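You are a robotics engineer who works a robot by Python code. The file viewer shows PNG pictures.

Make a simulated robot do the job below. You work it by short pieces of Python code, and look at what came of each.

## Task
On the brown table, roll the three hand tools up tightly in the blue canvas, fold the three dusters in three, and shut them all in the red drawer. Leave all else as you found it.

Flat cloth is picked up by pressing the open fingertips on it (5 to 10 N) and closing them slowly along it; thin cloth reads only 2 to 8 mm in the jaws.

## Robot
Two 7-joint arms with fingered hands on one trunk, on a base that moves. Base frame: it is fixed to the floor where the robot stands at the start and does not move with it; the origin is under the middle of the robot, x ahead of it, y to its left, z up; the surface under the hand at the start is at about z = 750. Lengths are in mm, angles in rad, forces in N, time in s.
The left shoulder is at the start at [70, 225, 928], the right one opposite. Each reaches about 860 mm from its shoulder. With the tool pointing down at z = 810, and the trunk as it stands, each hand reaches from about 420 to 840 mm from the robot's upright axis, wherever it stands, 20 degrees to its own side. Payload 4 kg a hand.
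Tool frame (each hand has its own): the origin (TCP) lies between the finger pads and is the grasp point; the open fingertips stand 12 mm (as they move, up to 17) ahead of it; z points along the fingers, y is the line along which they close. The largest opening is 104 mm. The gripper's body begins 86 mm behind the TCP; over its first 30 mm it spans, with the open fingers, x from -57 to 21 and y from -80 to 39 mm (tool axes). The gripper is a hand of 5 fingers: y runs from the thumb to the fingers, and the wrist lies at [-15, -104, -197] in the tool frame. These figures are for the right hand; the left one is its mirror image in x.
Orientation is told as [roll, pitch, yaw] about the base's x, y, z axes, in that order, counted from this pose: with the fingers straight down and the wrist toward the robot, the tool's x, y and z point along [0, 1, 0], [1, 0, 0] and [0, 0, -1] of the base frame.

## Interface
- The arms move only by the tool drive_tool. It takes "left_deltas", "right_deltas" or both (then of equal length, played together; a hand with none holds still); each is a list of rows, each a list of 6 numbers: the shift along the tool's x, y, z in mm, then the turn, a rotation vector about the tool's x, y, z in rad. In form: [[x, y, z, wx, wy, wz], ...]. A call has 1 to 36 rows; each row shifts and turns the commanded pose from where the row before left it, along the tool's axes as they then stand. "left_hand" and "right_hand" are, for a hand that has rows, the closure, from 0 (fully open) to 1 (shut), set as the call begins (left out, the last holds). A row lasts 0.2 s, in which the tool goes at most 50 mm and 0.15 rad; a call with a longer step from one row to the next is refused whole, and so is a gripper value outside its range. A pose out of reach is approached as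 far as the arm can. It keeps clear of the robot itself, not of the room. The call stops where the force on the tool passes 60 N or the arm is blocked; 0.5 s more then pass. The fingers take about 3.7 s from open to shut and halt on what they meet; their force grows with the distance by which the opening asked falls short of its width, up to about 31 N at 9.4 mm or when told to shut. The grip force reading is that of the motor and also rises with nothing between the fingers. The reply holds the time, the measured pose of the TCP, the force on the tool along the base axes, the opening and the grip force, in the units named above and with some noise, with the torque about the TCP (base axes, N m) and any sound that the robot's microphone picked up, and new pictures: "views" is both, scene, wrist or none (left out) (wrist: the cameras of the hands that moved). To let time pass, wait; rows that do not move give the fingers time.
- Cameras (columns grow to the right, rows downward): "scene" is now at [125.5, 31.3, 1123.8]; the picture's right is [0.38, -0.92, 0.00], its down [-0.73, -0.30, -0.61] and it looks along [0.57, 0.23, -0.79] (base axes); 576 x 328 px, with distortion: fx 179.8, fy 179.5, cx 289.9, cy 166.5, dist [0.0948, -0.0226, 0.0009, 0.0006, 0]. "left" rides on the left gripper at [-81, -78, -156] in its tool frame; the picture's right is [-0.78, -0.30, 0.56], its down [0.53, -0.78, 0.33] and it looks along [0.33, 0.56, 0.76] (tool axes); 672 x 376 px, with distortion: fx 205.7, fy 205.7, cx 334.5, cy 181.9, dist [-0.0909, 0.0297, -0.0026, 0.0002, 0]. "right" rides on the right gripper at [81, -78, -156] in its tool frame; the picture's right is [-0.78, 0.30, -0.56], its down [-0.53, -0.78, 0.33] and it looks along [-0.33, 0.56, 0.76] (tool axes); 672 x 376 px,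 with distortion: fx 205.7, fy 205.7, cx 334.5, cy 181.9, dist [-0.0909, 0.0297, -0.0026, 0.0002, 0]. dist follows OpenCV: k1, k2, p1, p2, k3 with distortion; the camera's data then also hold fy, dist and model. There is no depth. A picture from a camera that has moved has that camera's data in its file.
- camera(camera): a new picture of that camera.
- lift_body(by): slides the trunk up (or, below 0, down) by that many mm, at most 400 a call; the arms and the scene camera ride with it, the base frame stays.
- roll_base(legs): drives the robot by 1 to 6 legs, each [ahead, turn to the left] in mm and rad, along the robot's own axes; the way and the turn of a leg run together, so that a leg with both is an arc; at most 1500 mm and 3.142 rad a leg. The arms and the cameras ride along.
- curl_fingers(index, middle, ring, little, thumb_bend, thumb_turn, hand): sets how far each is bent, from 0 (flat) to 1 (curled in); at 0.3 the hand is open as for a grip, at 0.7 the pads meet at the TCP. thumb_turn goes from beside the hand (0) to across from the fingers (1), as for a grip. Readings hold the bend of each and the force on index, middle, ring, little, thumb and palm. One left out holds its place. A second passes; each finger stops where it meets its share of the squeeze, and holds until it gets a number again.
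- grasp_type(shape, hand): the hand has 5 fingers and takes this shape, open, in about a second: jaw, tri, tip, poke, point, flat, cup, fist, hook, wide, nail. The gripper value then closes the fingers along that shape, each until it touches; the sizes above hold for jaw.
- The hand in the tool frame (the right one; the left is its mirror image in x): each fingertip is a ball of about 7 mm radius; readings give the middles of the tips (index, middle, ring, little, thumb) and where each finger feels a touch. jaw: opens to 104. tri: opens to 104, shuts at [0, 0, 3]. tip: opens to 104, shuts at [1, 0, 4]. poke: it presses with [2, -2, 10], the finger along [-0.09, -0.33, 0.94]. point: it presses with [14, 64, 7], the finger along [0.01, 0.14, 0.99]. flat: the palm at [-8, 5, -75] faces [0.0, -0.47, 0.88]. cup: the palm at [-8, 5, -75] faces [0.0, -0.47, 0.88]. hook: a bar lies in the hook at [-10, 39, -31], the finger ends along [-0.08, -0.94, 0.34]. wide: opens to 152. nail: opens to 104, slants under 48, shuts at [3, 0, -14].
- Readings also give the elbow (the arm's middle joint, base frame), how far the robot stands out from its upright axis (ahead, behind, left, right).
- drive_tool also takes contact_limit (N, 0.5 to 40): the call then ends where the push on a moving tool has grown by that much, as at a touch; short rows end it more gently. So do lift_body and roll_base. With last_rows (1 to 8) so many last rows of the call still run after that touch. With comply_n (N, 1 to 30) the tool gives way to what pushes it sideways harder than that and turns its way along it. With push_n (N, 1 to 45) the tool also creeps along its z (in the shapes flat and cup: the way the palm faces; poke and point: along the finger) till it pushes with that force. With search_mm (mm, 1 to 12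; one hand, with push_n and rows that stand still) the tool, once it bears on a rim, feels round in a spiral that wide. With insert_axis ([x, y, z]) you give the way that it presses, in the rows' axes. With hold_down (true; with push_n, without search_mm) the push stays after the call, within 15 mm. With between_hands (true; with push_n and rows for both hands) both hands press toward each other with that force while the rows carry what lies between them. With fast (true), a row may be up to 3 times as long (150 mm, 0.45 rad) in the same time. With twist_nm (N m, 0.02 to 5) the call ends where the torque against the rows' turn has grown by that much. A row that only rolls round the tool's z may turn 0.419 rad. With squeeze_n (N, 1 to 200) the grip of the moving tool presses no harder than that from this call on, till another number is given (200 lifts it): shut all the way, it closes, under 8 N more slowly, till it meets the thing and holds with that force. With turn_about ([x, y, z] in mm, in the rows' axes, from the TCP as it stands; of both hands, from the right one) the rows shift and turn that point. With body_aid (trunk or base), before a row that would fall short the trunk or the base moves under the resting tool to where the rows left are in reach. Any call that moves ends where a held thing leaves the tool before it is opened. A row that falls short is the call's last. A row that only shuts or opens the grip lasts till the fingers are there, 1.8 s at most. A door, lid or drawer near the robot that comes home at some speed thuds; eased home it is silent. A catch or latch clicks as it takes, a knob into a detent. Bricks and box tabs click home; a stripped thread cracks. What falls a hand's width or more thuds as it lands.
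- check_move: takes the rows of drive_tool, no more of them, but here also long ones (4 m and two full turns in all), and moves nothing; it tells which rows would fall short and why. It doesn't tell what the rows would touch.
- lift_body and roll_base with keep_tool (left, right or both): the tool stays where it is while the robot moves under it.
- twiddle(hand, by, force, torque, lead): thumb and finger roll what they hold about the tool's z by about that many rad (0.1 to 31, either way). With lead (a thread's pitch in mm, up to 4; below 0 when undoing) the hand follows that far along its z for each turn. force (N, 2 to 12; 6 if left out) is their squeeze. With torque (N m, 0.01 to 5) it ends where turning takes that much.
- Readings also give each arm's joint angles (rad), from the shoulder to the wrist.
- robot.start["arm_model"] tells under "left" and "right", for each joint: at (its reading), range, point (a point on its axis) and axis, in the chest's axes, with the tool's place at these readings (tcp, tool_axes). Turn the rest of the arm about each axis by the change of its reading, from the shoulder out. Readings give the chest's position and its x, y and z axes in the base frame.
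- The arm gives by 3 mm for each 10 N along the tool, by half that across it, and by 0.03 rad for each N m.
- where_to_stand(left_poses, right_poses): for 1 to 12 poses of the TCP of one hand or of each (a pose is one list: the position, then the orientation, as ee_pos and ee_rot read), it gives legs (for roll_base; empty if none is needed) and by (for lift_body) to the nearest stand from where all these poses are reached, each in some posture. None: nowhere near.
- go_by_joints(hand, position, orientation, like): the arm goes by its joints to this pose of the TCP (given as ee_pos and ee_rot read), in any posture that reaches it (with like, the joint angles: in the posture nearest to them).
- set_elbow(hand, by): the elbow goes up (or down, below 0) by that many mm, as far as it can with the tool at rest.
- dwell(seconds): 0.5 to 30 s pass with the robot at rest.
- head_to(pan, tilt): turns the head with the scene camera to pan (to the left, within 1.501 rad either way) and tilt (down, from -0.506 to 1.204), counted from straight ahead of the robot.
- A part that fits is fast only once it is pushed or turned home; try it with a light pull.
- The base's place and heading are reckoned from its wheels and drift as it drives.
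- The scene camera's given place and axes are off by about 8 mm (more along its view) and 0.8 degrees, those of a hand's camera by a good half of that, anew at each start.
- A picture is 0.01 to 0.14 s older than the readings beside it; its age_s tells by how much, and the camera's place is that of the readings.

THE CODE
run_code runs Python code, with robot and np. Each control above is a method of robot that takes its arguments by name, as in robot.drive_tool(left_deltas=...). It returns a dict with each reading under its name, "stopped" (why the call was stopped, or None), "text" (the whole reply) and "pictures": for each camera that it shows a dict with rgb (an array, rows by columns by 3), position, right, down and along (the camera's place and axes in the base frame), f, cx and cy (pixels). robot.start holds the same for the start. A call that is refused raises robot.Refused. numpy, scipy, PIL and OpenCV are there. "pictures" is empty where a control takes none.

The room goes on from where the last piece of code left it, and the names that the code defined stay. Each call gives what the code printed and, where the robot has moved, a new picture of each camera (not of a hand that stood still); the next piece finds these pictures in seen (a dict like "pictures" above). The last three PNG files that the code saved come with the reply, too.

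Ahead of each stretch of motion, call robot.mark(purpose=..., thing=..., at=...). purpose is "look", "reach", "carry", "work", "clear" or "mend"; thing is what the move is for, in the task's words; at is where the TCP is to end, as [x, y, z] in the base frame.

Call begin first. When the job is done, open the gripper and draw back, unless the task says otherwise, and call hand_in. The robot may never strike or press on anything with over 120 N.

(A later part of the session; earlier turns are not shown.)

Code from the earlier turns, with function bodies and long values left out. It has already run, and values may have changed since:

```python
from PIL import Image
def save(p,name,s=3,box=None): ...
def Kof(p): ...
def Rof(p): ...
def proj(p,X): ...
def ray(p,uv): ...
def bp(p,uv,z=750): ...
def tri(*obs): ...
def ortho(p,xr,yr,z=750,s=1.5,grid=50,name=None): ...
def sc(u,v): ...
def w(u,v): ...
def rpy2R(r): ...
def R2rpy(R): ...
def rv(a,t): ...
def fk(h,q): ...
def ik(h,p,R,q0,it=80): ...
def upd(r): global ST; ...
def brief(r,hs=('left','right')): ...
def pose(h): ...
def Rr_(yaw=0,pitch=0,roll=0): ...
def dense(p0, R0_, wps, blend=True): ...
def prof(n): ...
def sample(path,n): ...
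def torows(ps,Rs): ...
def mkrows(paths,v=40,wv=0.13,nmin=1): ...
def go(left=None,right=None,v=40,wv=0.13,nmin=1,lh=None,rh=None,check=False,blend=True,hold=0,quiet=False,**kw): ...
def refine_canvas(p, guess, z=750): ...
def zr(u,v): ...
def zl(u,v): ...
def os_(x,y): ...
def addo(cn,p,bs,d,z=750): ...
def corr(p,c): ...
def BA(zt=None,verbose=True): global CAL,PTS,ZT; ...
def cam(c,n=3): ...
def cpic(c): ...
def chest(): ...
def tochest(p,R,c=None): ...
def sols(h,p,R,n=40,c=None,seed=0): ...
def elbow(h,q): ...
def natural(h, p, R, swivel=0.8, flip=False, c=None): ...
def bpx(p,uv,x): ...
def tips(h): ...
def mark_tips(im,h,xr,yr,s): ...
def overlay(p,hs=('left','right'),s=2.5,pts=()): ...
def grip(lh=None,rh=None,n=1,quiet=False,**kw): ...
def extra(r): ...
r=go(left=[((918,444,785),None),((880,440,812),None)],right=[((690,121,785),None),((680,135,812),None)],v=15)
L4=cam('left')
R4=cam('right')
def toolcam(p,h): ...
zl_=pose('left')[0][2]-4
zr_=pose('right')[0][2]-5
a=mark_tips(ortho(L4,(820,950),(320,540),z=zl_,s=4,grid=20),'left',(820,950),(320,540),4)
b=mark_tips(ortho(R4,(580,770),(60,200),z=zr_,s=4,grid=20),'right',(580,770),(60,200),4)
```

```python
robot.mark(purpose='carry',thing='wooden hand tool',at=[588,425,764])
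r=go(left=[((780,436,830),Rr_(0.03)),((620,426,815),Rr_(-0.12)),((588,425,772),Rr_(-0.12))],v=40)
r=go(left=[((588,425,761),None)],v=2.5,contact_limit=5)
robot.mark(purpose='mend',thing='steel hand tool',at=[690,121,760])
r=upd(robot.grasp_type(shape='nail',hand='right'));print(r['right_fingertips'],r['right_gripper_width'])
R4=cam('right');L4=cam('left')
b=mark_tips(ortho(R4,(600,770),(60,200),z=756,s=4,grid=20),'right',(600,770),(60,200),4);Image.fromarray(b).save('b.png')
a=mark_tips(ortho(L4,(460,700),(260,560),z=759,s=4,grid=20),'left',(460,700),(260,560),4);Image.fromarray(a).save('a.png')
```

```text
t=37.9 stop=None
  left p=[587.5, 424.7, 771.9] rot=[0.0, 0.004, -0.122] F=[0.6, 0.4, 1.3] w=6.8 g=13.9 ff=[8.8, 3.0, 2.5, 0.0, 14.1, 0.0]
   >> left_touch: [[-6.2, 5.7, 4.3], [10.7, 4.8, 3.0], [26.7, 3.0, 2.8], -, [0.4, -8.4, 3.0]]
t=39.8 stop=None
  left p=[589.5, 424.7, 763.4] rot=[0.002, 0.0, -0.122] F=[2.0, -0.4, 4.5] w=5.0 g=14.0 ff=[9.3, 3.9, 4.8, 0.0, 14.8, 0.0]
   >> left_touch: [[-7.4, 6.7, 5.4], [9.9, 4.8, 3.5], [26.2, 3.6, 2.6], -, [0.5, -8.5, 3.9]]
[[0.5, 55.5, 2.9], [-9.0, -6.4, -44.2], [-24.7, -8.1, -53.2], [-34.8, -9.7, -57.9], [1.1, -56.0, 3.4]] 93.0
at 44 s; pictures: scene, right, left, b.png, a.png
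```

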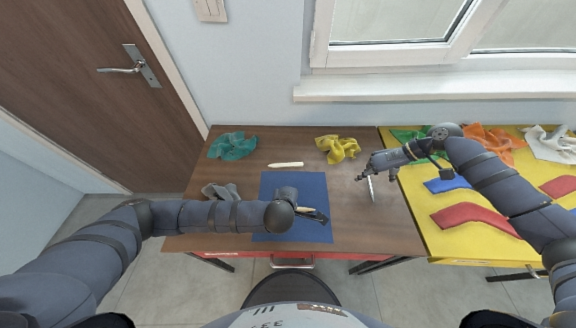

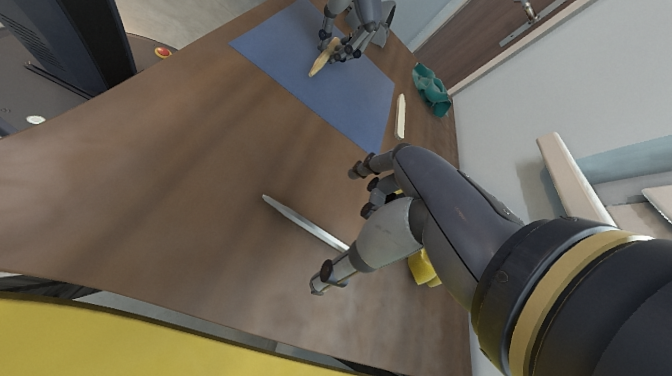

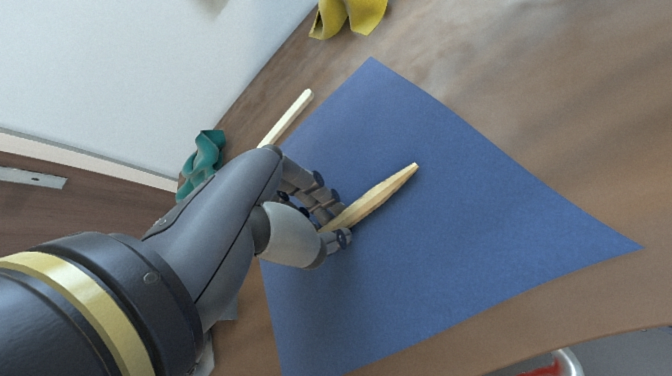

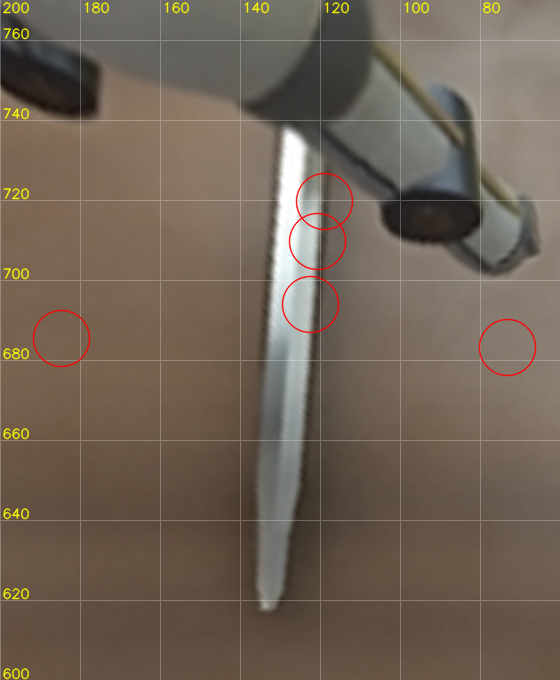

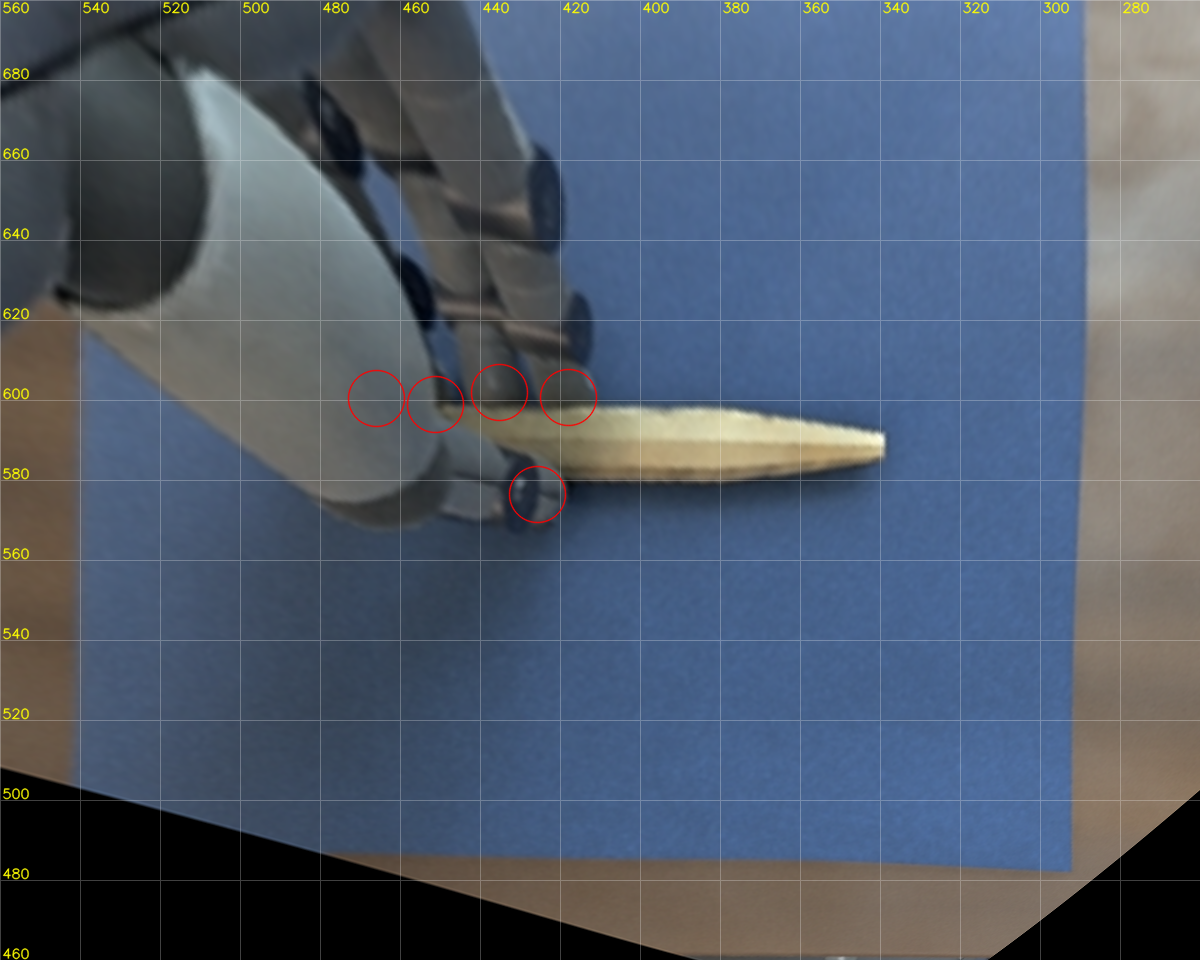

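```python
robot.mark(purpose='clear',thing='wooden hand tool',at=[600,425,815])
r=go(left=[((588.5,425,765),None)],lh=0.7,hold=3,quiet=True)
robot.mark(purpose='reach',thing='hand tools (white and steel)',at=[785,440,800])
r=go(left=[((590,425,800),None),((690,432,822),Rr_(0.0)),((785,440,805),Rr_(0.085))],right=[((690,128.3,772),Rr_(1.505))],rh=0.77,v=45)
r=upd(robot.grasp_type(shape='nail',hand='left'))
print(r['right_fingertips'],r['right_gripper_width'])
R4=cam('right');L4=cam('left')
b=mark_tips(ortho(R4,(600,770),(60,200),z=756,s=4,grid=20),'right',(600,770),(60,200),4);Image.fromarray(b).save('b.png')
a=mark_tips(ortho(L4,(700,860),(320,560),z=759,s=4,grid=20),'left',(700,860),(320,560),4);Image.fromarray(a).save('a.png')
```

```text
t=47.9 stop=None
  left p=[785.4, 440.0, 806.2] rot=[0.003, -0.002, 0.082] F=[1.2, -0.6, -0.6] w=31.0 g=0.1 ff=[0.0, 0.1, 0.0, 0.1, 0.0, 0.0]
  right p=[689.9, 128.7, 771.5] rot=[0.0, -0.002, 1.506] F=[-1.6, 0.3, -0.9] w=23.2 g=0.1 ff=[0.0, 0.0, 0.0, 0.0, 0.0, 0.1]
[[1.7, 19.1, -13.8], [-9.0, -4.0, -46.8], [-24.8, -7.0, -55.5], [-36.0, -7.6, -61.5], [1.9, -19.7, -14.9]] 23.6
at 49 s; pictures: scene, right, left, b.png, a.png
```

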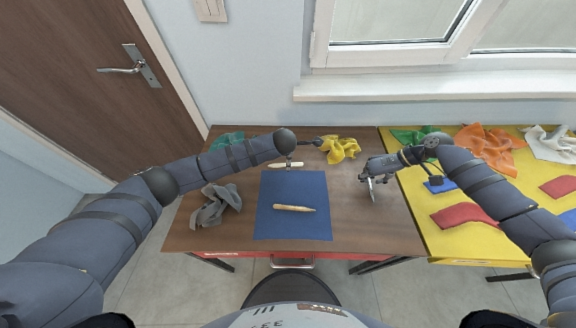

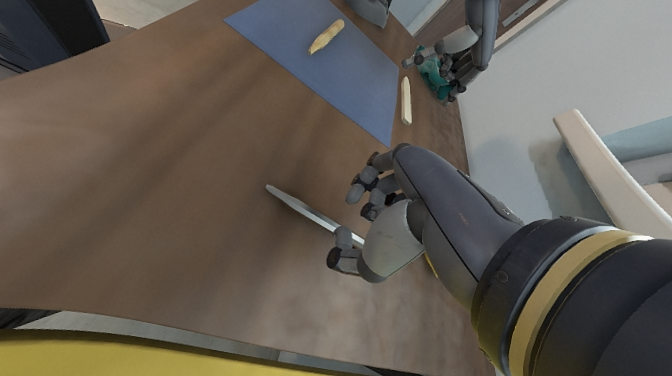

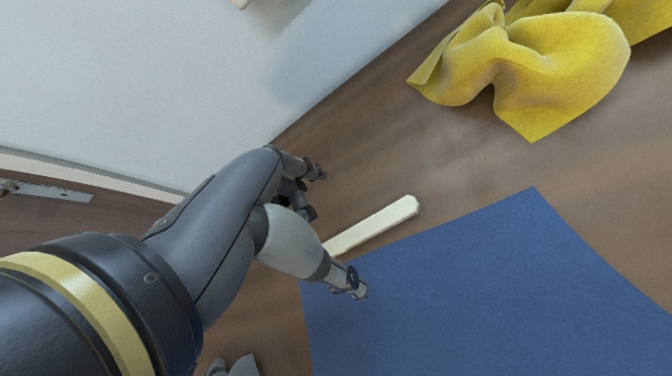

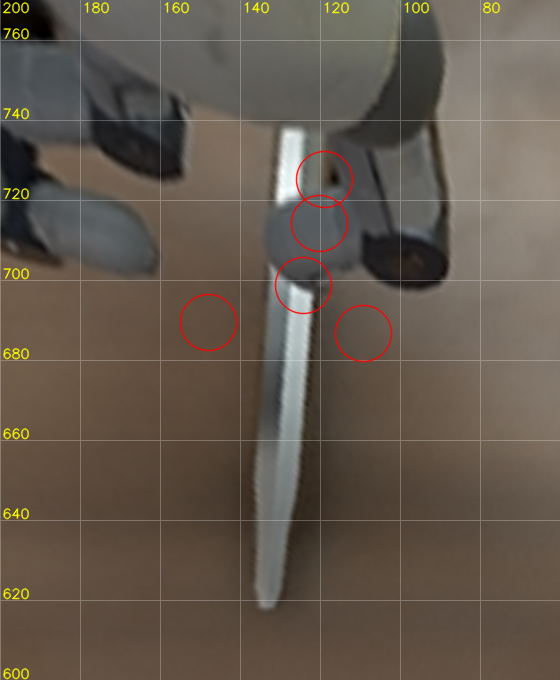

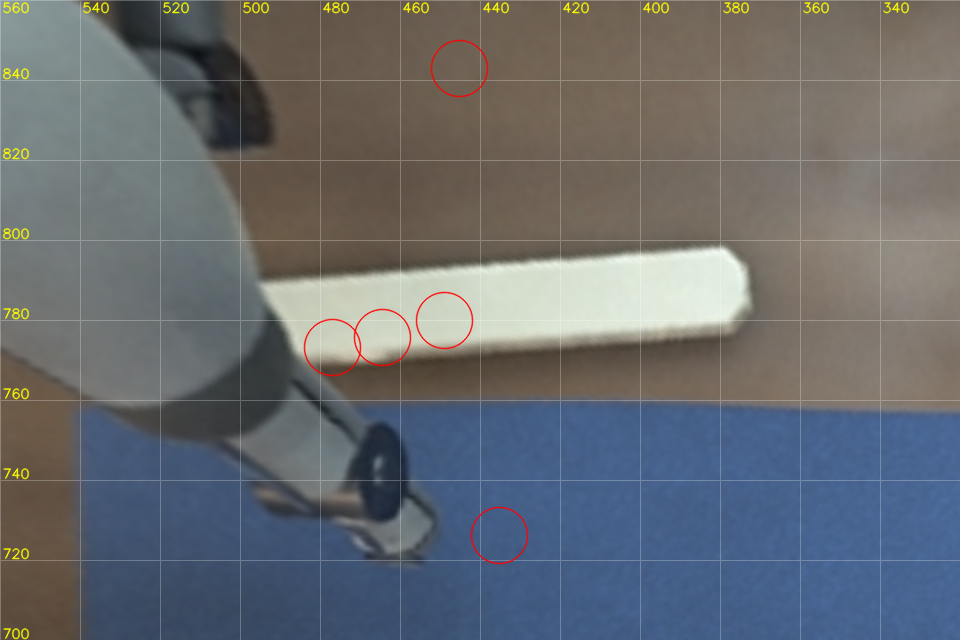

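```python
S4=cam('scene')
ortho(S4,(440,860),(240,600),z=752,s=3,grid=20,name='a.png')
ortho(R4,(440,860),(240,600),z=752,s=3,grid=20,name='b.png')
ortho(L4,(700,860),(260,560),z=752,s=4,grid=20,name='c.png');
```

```text
at 49 s; pictures: a.png, b.png, c.png
```

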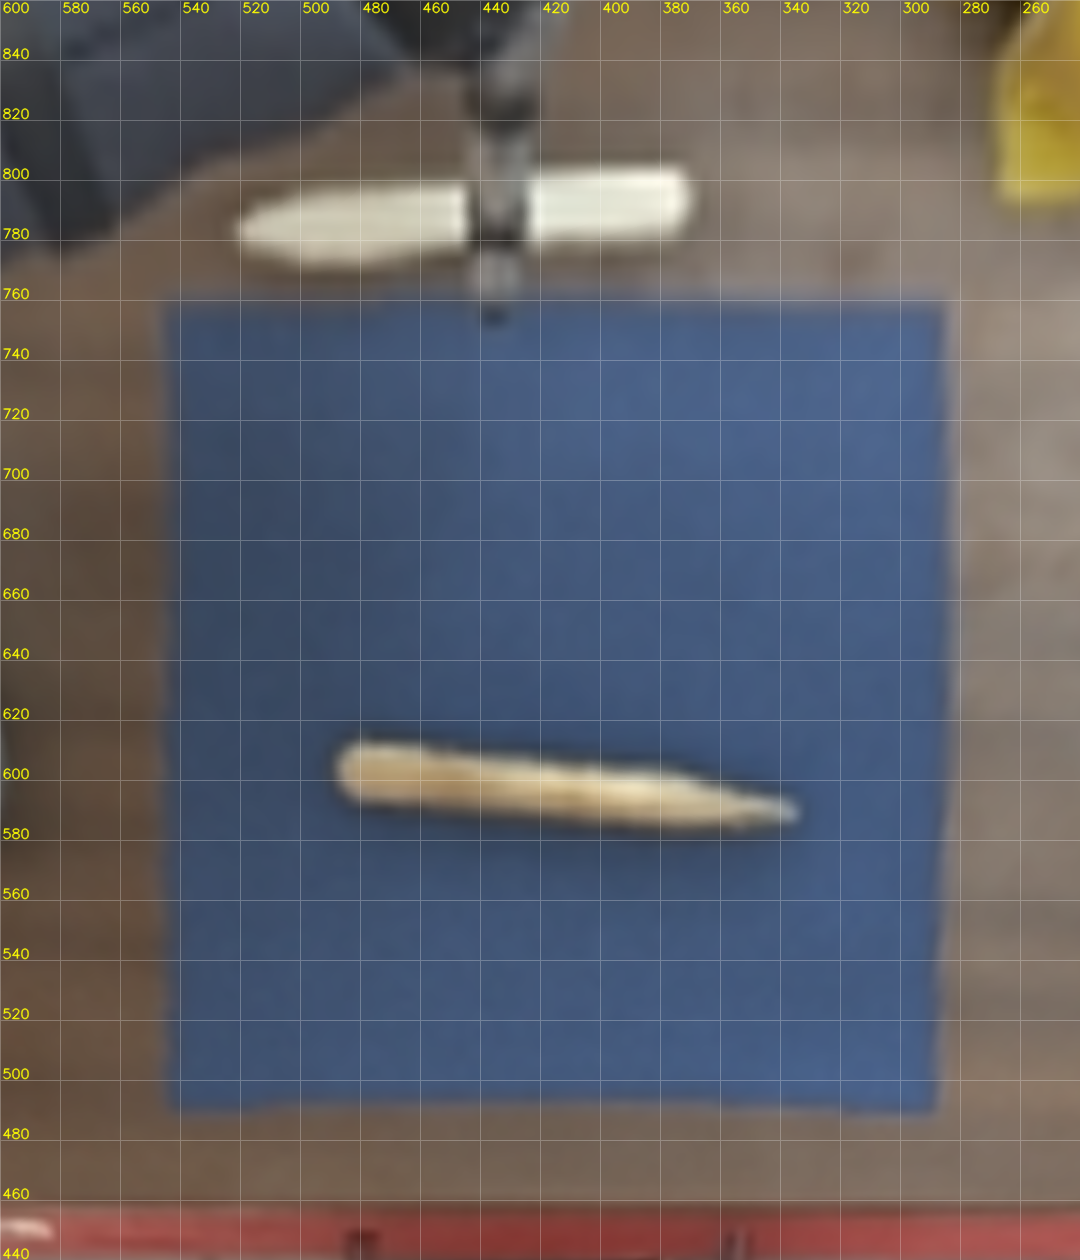

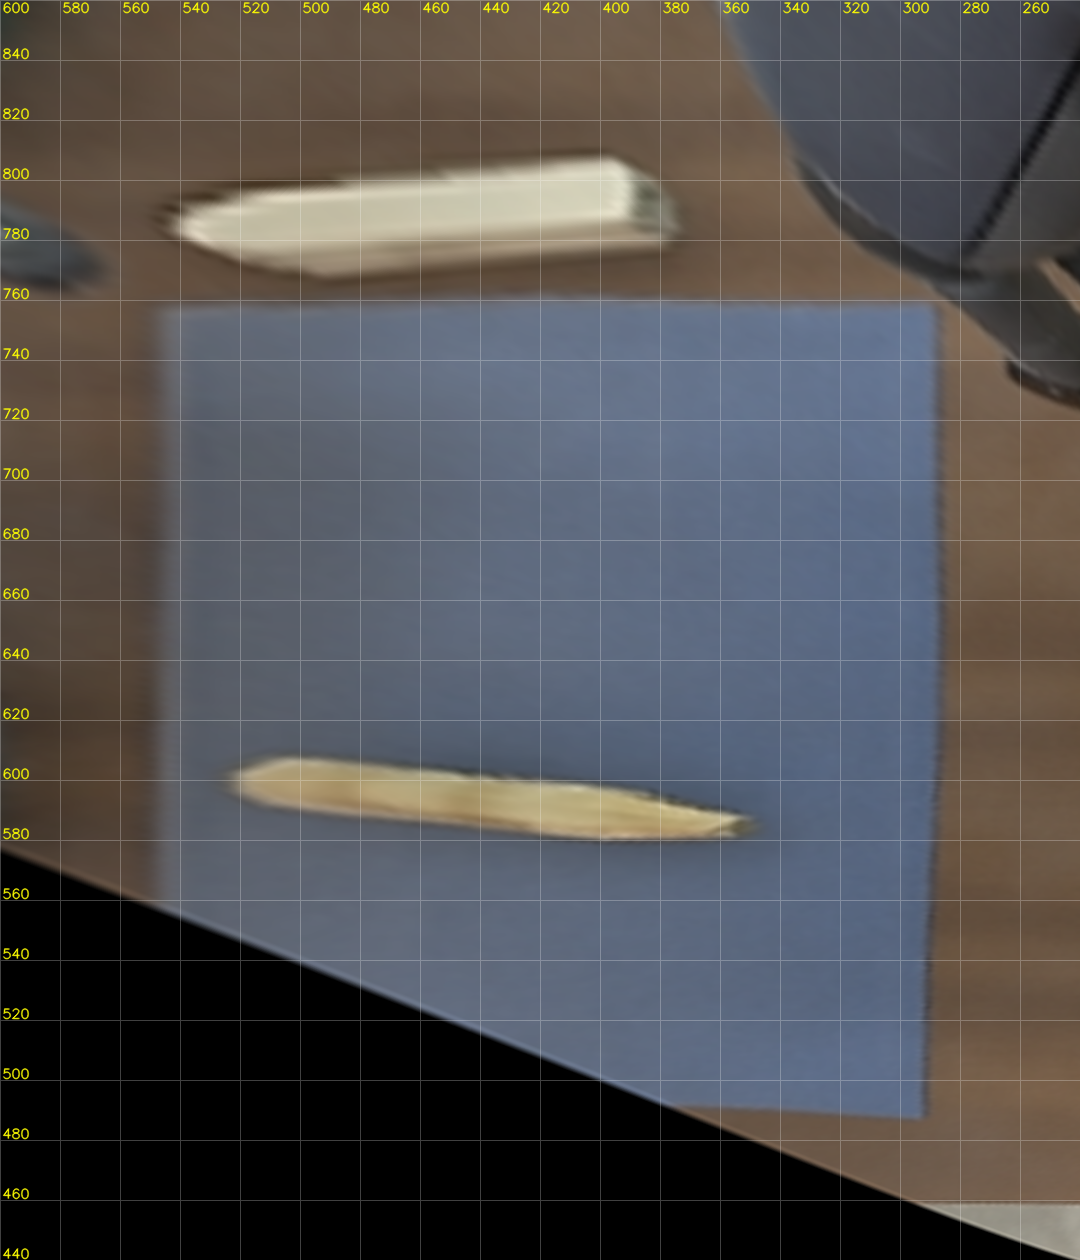

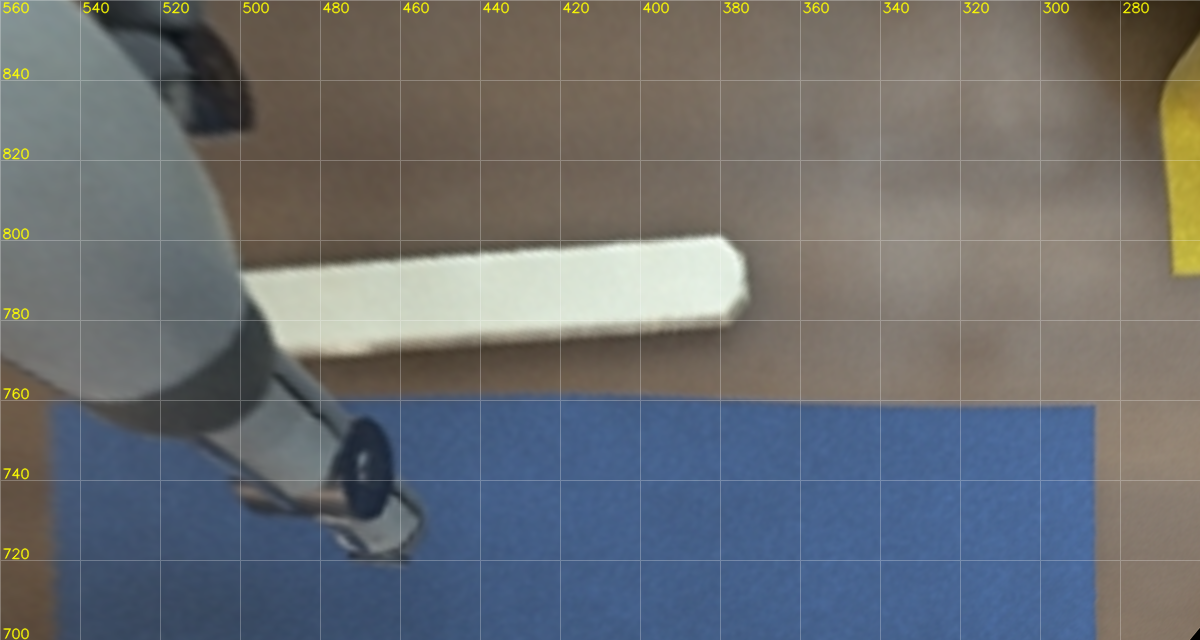

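```python
robot.mark(purpose='reach',thing='hand tools (white and steel)',at=[786,440,744])
r=go(left=[((786,440,765),Rr_(0.075))],right=[((690,128.3,760),Rr_(1.505))],lh=0.73,v=10,hold=3)
print(r['left_fingertips'],r['left_gripper_width'])
if r['left_gripper_width']<32:
    r=go(left=[((786,440,749),None)],right=[((690,128.3,749),None)],v=8)
    r=upd(robot.drive_tool(left_deltas=[[0.]*6]*6,right_deltas=[[0.]*6]*6,push_n=3));brief(r);extra(r)
```

```text
t=50.9 stop=None
  left p=[786.4, 439.9, 765.3] rot=[-0.005, -0.002, 0.082] F=[1.3, 0.5, 0.7] w=28.5 g=0.1 ff=[0.0, 0.0, 0.0, 0.0, 0.0, 0.0]
  right p=[690.0, 128.5, 760.3] rot=[0.0, -0.002, 1.506] F=[-1.0, -1.4, 0.6] w=23.6 g=0.0 ff=[0.1, 0.0, 0.0, 0.1, 0.0, 0.0]
   >> left_mean force: [1.26, 0.44, 0.69]
   >> right_mean force: [-0.93, -1.4, 0.56]
[[-2.3, 20.7, -14.5], [9.0, -4.1, -47.2], [25.4, -7.0, -54.9], [36.5, -8.3, -61.9], [-2.2, -22.7, -15.4]] 28.5
t=51.9 stop=None
  left p=[785.9, 440.2, 748.3] rot=[-0.005, -0.002, 0.082] F=[1.4, 0.9, -0.4] w=28.2 g=0.0 ff=[0.0, 0.0, 0.0, 0.0, 0.1, 0.0]
  right p=[689.7, 127.8, 748.5] rot=[0.002, -0.002, 1.508] F=[0.6, -1.3, 0.1] w=23.6 g=0.1 ff=[0.0, 0.0, 0.0, 0.1, 0.0, 0.0]
t=53.6 stop=None
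  left p=[785.7, 440.0, 742.7] rot=[-0.007, -0.004, 0.082] F=[1.3, 1.3, 3.6] w=28.5 g=0.0 ff=[2.0, 0.0, 0.1, 0.0, 1.1, 0.1]
  right p=[689.9, 127.8, 744.2] rot=[0.0, -0.002, 1.506] F=[-1.4, -1.0, 1.0] w=23.6 g=0.1 ff=[0.0, 0.1, 0.1, 0.0, 0.1, 0.1]
   >> left_mean force: [1.13, 0.64, 0.93]
   >> left_touch: [[-6.0, 17.6, -6.6], -, -, -, [-0.8, -22.9, -6.5]]
   >> right_mean force: [-0.82, -1.09, 0.69]
at 54 s; pictures: scene, right, left
```

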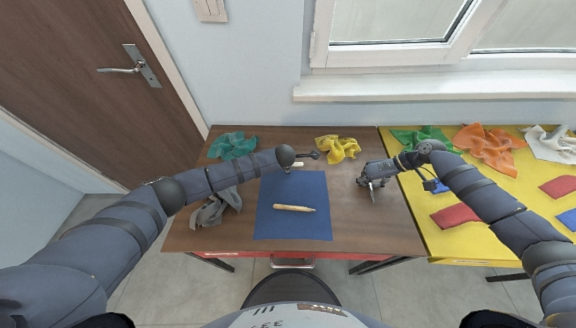

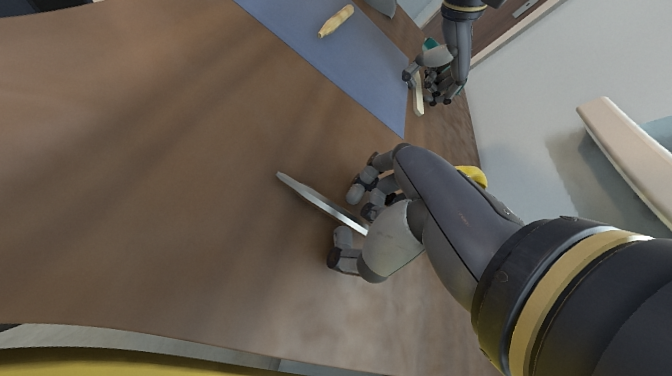

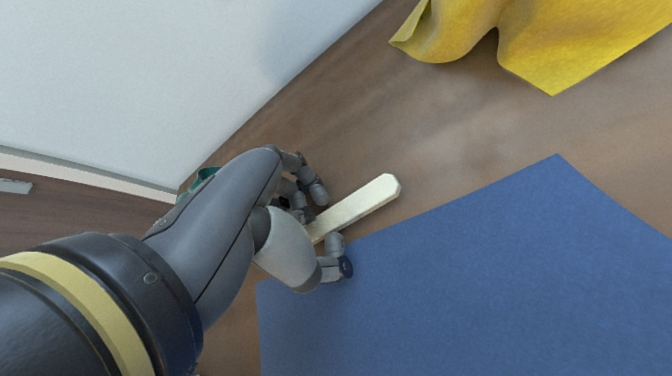

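```python
r=go(right=[((693,127.8,742.5),None)],v=2,hold=3,push_n=3)
r=grip(1,1,n=8,squeeze_n=6,push_n=3)
print(r['left_fingertips'][::4],r['right_fingertips'][::4])
robot.mark(purpose='carry',thing='hand tools (white and steel)',at=[566,420,748])
pl,pr=pose('left')[0],pose('right')[0]
r=go(left=[(pl+[0,0,30],None)],right=[(pr+[0,0,30],None)],v=8)
```

```text
t=55.0 stop=None
  right p=[692.5, 127.7, 742.7] rot=[-0.002, -0.002, 1.506] F=[-2.3, -0.7, 3.6] w=23.9 g=0.2 ff=[0.6, 0.0, 0.0, 0.0, 1.1, 0.0]
   >> left_mean force: [0.75, 0.7, 4.33]
   >> left_touch: [[-5.6, 16.8, -6.4], -, -, -, -]
   >> right_mean force: [-2.34, -0.56, 3.16]
   >> right_touch: [[6.6, 14.8, -6.6], -, -, -, [2.1, -20.1, -6.6]]
t=58.3 stop=None
  left p=[785.5, 440.1, 742.6] rot=[-0.007, -0.003, 0.082] F=[-0.4, 0.9, 4.2] w=16.1 g=5.6 ff=[9.2, 0.1, 0.1, 0.1, 7.5, 0.0]
  right p=[692.6, 127.9, 742.3] rot=[0.0, -0.002, 1.506] F=[-1.7, -0.8, 2.4] w=7.8 g=5.6 ff=[8.4, 0.0, 0.0, 0.1, 6.3, 0.0]
   >> left_mean force: [0.27, 0.9, 2.91]
   >> left_touch: [[-1.9, 11.6, -9.9], -, -, -, [-1.4, -10.9, -13.1]]
   >> right_mean force: [-2.31, -0.6, 3.11]
   >> right_touch: [[4.5, 6.9, -12.5], -, -, -, [2.2, -8.1, -15.2]]
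[[-3.2, 14.8, -13.7], [-3.2, -15.6, -14.9]] [[4.3, 9.3, -14.1], [3.0, -13.1, -14.5]]
t=59.9 stop=None
  left p=[785.7, 440.3, 771.1] rot=[-0.005, -0.002, 0.082] F=[1.9, -0.3, -0.4] w=15.8 g=6.6 ff=[5.4, 0.1, 0.0, 0.1, 5.4, 0.0]
  right p=[692.8, 128.0, 770.9] rot=[0.0, -0.002, 1.506] F=[-2.2, 0.6, -1.4] w=7.1 g=5.9 ff=[5.1, 0.0, 0.1, 0.1, 5.2, 0.0]
   >> left_touch: [[-0.8, 10.0, -11.6], -, -, -, [-2.8, -10.3, -12.9]]
   >> right_touch: [[4.1, 5.3, -13.5], -, -, -, [2.7, -7.4, -15.0]]
at 60 s; pictures: scene, right, left
```

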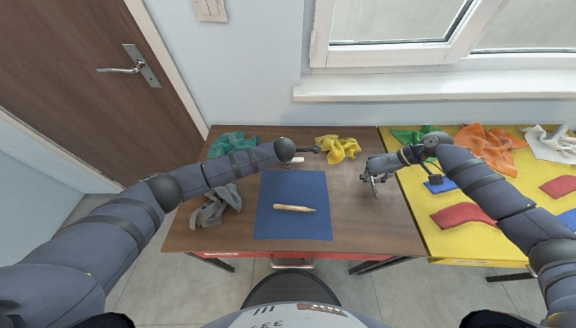

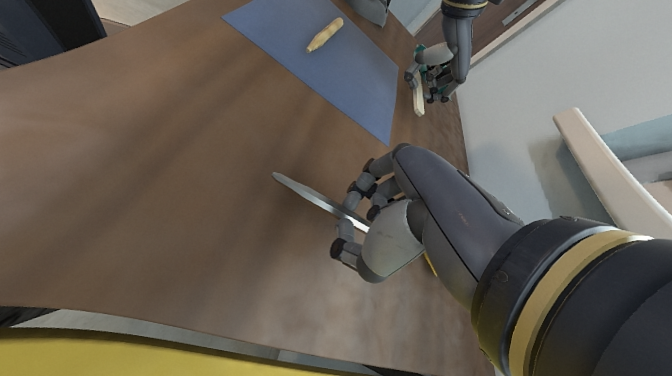

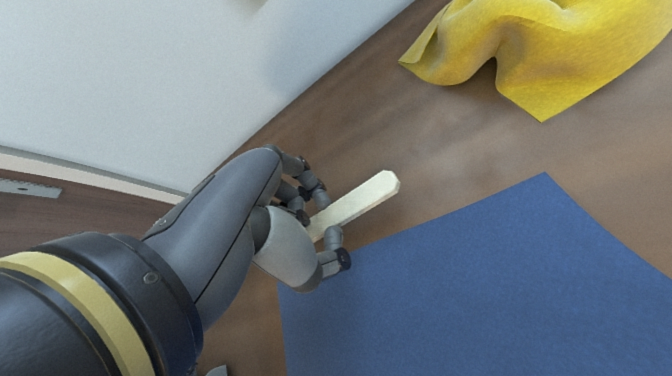

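```python
def tcp_for(h,pt,R,off):
    # TCP position that puts the tool-frame point off at pt
    return np.array(pt,float)-R@np.array(off,float)
Rs=Rr_(-0.05,-0.4)
tgt=tcp_for('right',(570,412,785),Rs,(3,-1.5,-14))
r=go(right=[((680,150,800),Rr_(1.3)),((590,340,810),Rr_(0.25,-0.3)),(tgt,Rs)],left=[((780,450,810),Rr_(0.05,-0.1))],v=35,wv=0.12)
R4=cam('right')
b=mark_tips(ortho(R4,(480,680),(300,560),z=785,s=4,grid=20),'right',(480,680),(300,560),4);Image.fromarray(b).save('b.png')
b=mark_tips(ortho(R4,(480,680),(300,560),z=759,s=4,grid=20),'right',(480,680),(300,560),4);Image.fromarray(b).save('a.png')
```

```text
t=63.4 stop=None
  left p=[780.5, 449.7, 809.7] rot=[-0.004, -0.094, 0.049] F=[1.0, 1.0, -0.3] w=15.8 g=6.4 ff=[5.5, 0.0, 0.0, 0.0, 5.5, 0.1]
  right p=[577.1, 408.5, 771.8] rot=[-0.005, -0.4, -0.049] F=[-2.2, -2.0, -2.9] w=7.1 g=6.1 ff=[5.0, 0.0, 0.0, 0.1, 5.4, 0.1]
   >> left_touch: [[-1.4, 9.6, -11.9], -, -, -, [-2.4, -9.9, -13.0]]
   >> right_touch: [[3.7, 5.6, -14.3], -, -, -, [2.5, -7.0, -15.6]]
at 63 s; pictures: scene, right, left, b.png, a.png
```

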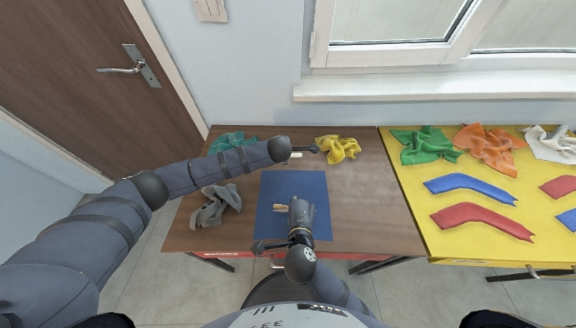

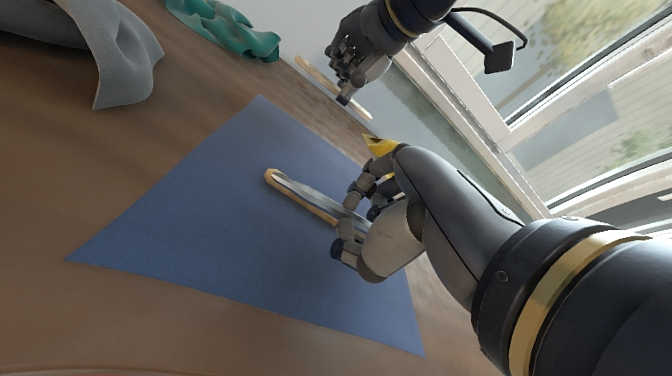

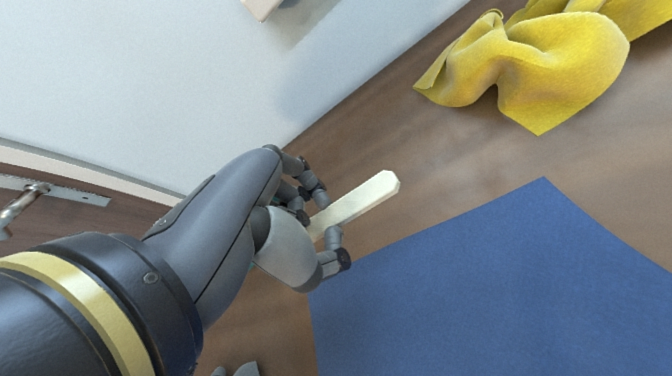

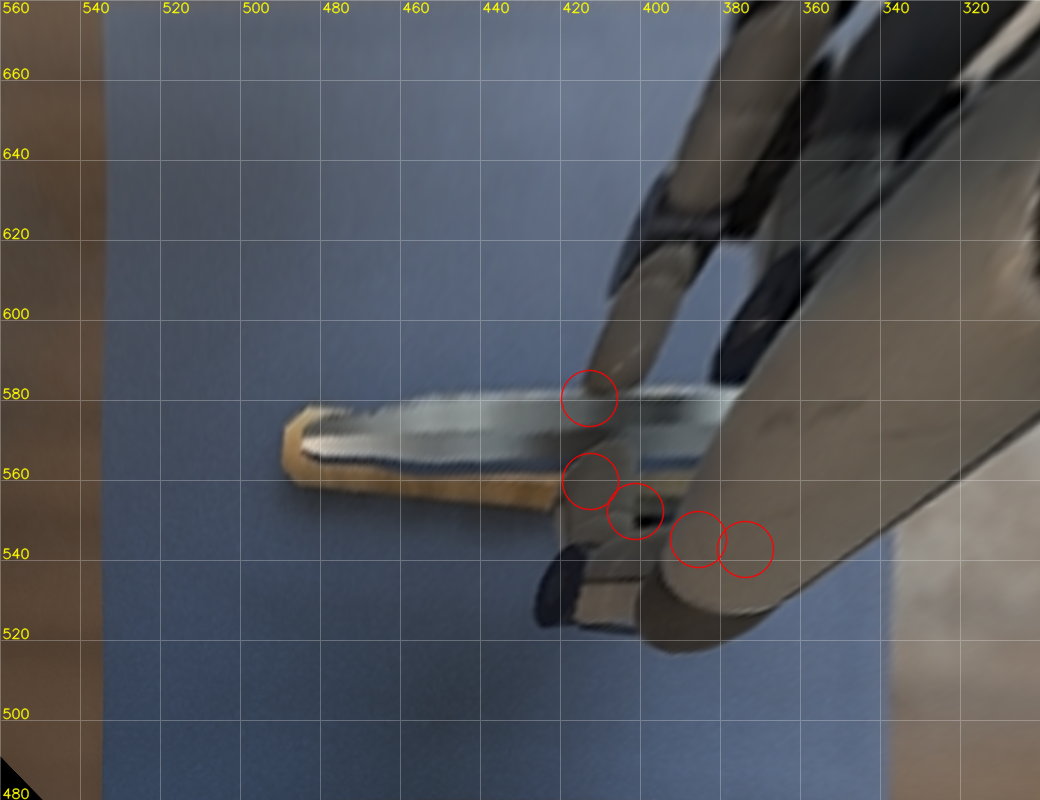

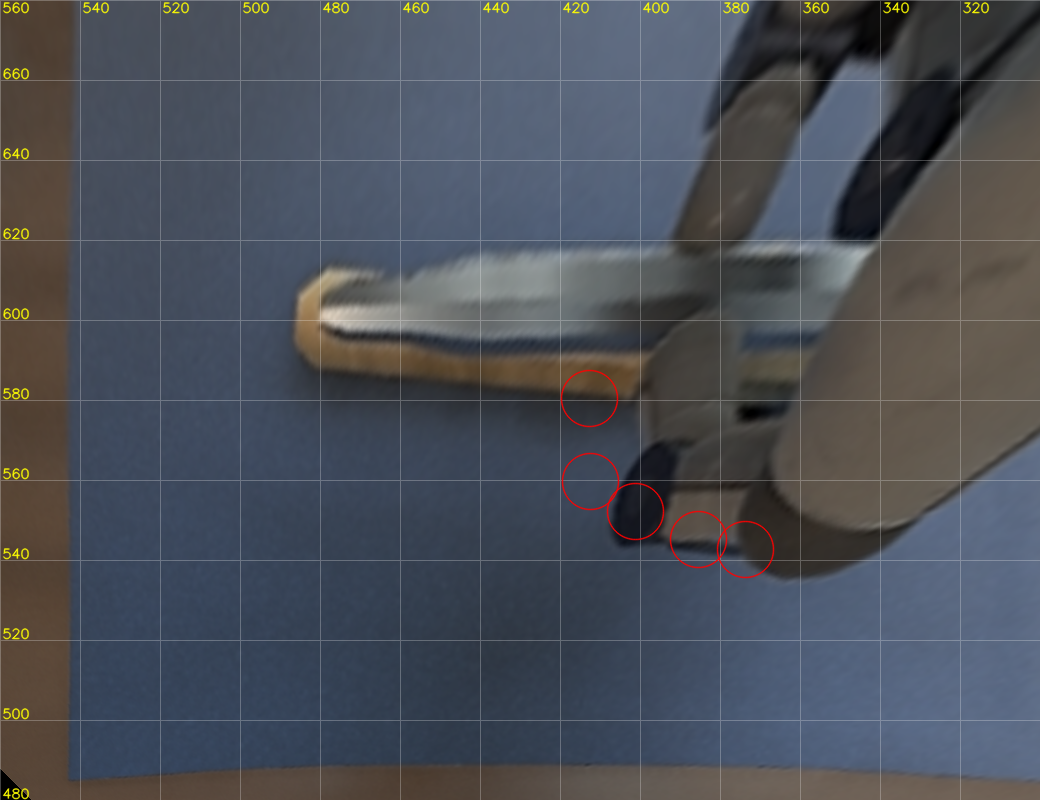

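```python
Rs=Rr_(-0.10,-0.25)
tgt=tcp_for('right',(569,413,769),Rs,(3,-1.5,-14))
r=go(right=[(tgt,Rs)],v=6,contact_limit=6)
robot.mark(purpose='clear',thing='steel hand tool',at=[560,230,830])
r=grip(rh=0.82,n=3)
Rw_=Rr_(-0.04,-0.25)
tw=tcp_for('left',(551,412,790),Rw_,(-3,0,-14))
r=go(right=[(pose('right')[0]+[0,0,35],None),((560,330,820),Rr_(0,-0.1)),((545,200,830),Rr_(0.2,0))],v=45)
robot.mark(purpose='carry',thing='white hand tool',at=[556,415,755])
r=go(left=[((650,430,805),Rr_(0,-0.2)),(tw,Rw_)],v=35)
L4=cam('left')
b=mark_tips(ortho(L4,(480,680),(280,540),z=790,s=4,grid=20),'left',(480,680),(280,540),4);Image.fromarray(b).save('b.png')
R4=cam('right')
b=ortho(R4,(480,680),(280,540),z=759,s=4,grid=20);Image.fromarray(b).save('a.png')
```

```text
t=64.5 stop=None
  right p=[573.8, 409.5, 755.5] rot=[0.002, -0.251, -0.098] F=[0.9, 0.1, -1.0] w=7.1 g=6.2 ff=[5.0, 0.1, 0.0, 0.0, 5.3, 0.1]
   >> left_touch: [[-0.8, 9.9, -12.7], -, -, -, [-2.9, -9.4, -13.4]]
   >> right_touch: [[3.4, 4.8, -14.3], -, -, -, [3.6, -7.3, -14.5]]
t=66.2 stop=None
  right p=[573.7, 409.5, 755.3] rot=[0.002, -0.251, -0.096] F=[0.3, 0.4, 0.0] w=18.6 g=0.0 ff=[0.0, 0.1, 0.0, 0.1, 0.0, 0.1]
   >> left_mean force: [0.17, 1.03, -0.14]
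   >> left_touch: [[-1.0, 9.6, -11.9], -, -, -, [-1.5, -10.5, -12.8]]
   >> right_mean force: [0.52, 0.34, -0.27]
t=68.0 stop=None
  right p=[554.4, 281.9, 825.0] rot=[-0.002, -0.063, 0.073] F=[-0.7, 0.3, 1.7] w=18.9 g=0.1 ff=[0.0, 0.0, 0.1, 0.0, 0.0, 0.0]
   >> left_touch: [[-1.4, 9.8, -12.3], -, -, -, [-2.0, -10.7, -12.5]]
   >> right hand out of reach, approached as far as the arm can: row 6 (row 6: joint 4 at its end (1 is at the shoulder); short by 37.0 mm and 0.07 rad)
t=70.2 stop=None
  left p=[553.4, 415.9, 776.0] rot=[0.005, -0.251, -0.042] F=[1.1, -0.4, -0.5] w=15.8 g=5.9 ff=[5.9, 0.0, 0.0, 0.0, 6.1, 0.0]
   >> left_touch: [[-1.4, 8.3, -11.8], -, -, -, [-2.1, -10.4, -13.7]]
at 70 s; pictures: scene, right, left, b.png, a.png
```

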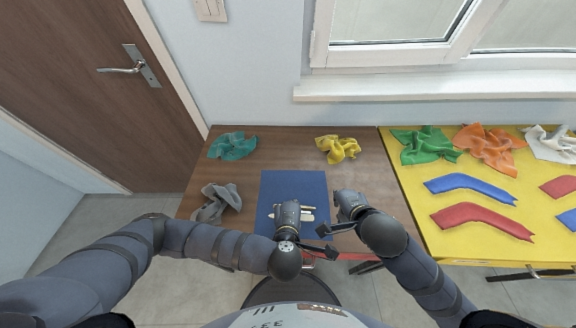

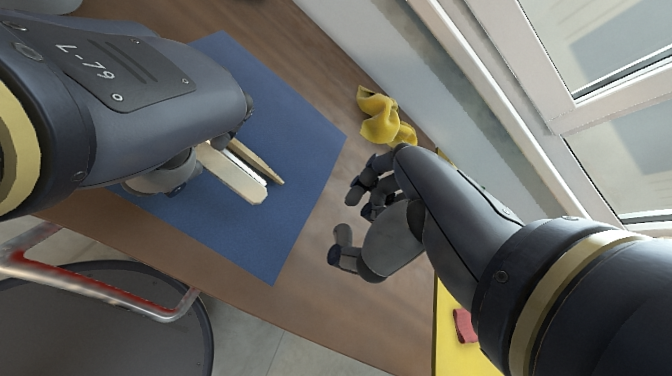

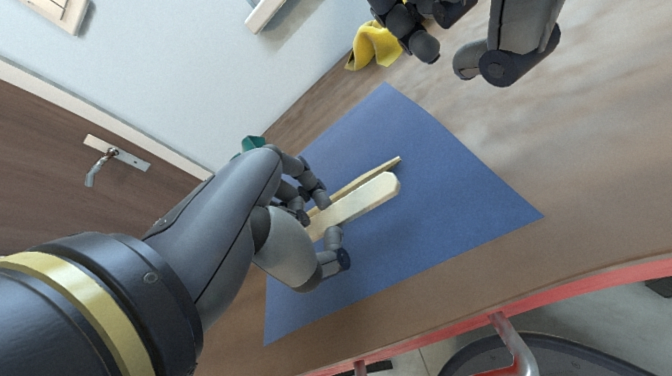

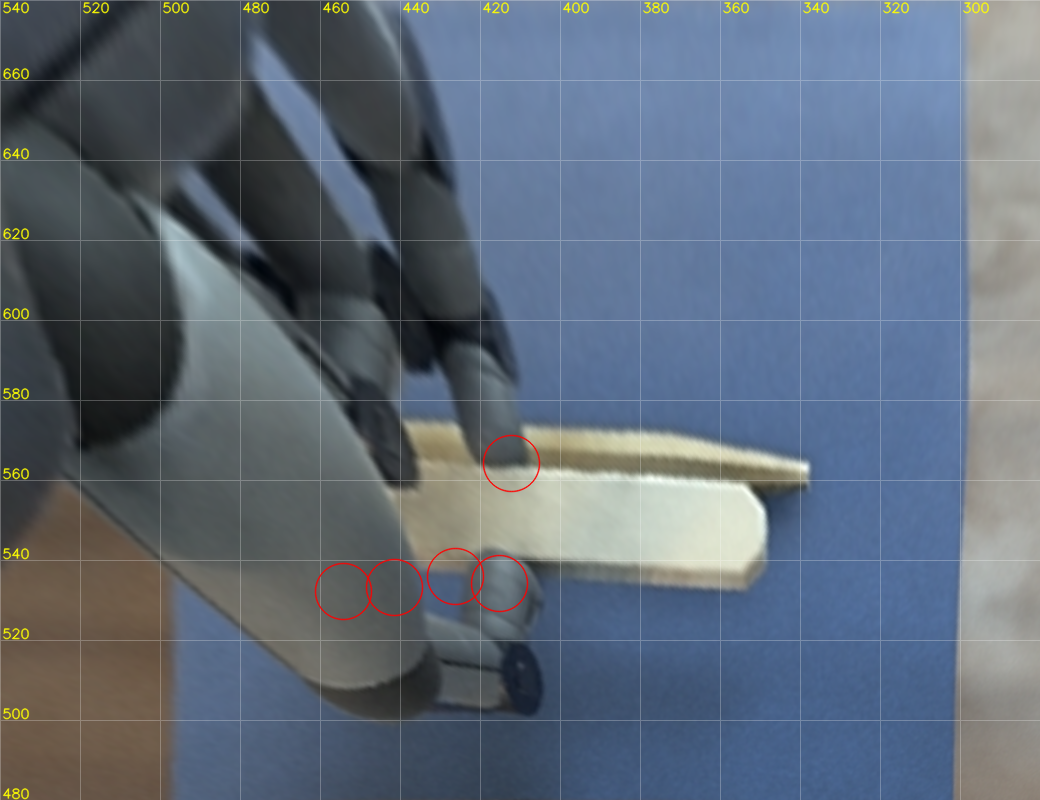

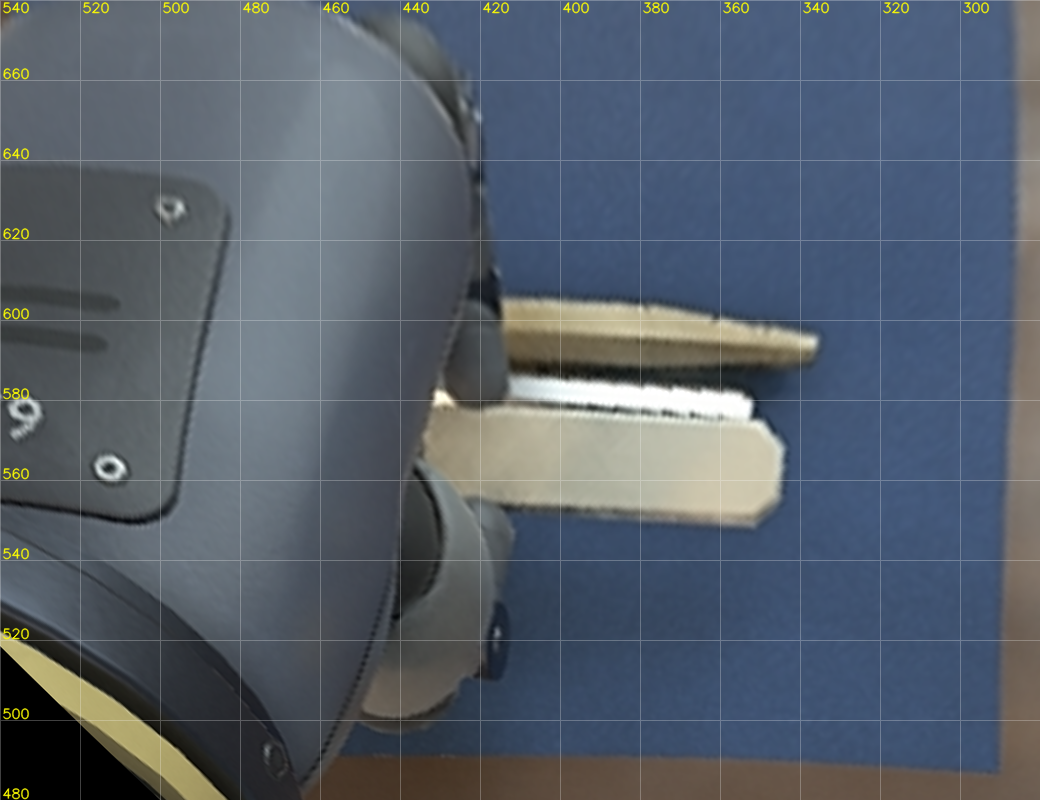

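```python
class Halt(Exception): pass
_go=go
def go(*a,soft=False,**k):
    r=_go(*a,**k)
    if not k.get('check') and not soft and ('out of reach' in r['text'] or (r['stopped'] and 'contact_limit' not in k)):
        if k.get('quiet'): print(r['text'])
        raise Halt(str(r['stopped']))
    return r
Rw_=Rr_(-0.06,-0.15)
tw=tcp_for('left',(588,414,784),Rw_,(-3,-0.5,-14))
r=go(left=[(tw,Rw_)],v=18)
r=go(left=[(tw-[0,0,11.5],Rw_)],v=3,contact_limit=5)
save(cam('right'),'a.png',5,(120,80,360,280));save(cam('left'),'b.png',5,(240,110,480,310))
```

```text
t=71.3 stop=None
  left p=[591.8, 416.5, 770.0] rot=[0.0, -0.155, -0.061] F=[-0.7, 0.1, 0.2] w=15.8 g=6.4 ff=[6.0, 0.0, 0.1, 0.1, 5.9, 0.0]
   >> left_touch: [[-0.7, 9.2, -10.8], -, -, -, [-1.1, -11.2, -13.8]]
t=72.9 stop=None
  left p=[590.2, 416.9, 758.7] rot=[-0.002, -0.148, -0.061] F=[0.2, -0.5, 0.4] w=15.8 g=5.8 ff=[5.8, 0.0, 0.0, 0.0, 5.9, 0.0]
   >> left_touch: [[-1.0, 10.3, -10.9], -, -, -, [-1.6, -9.1, -14.2]]
at 73 s; pictures: scene, left, a.png, b.png
```

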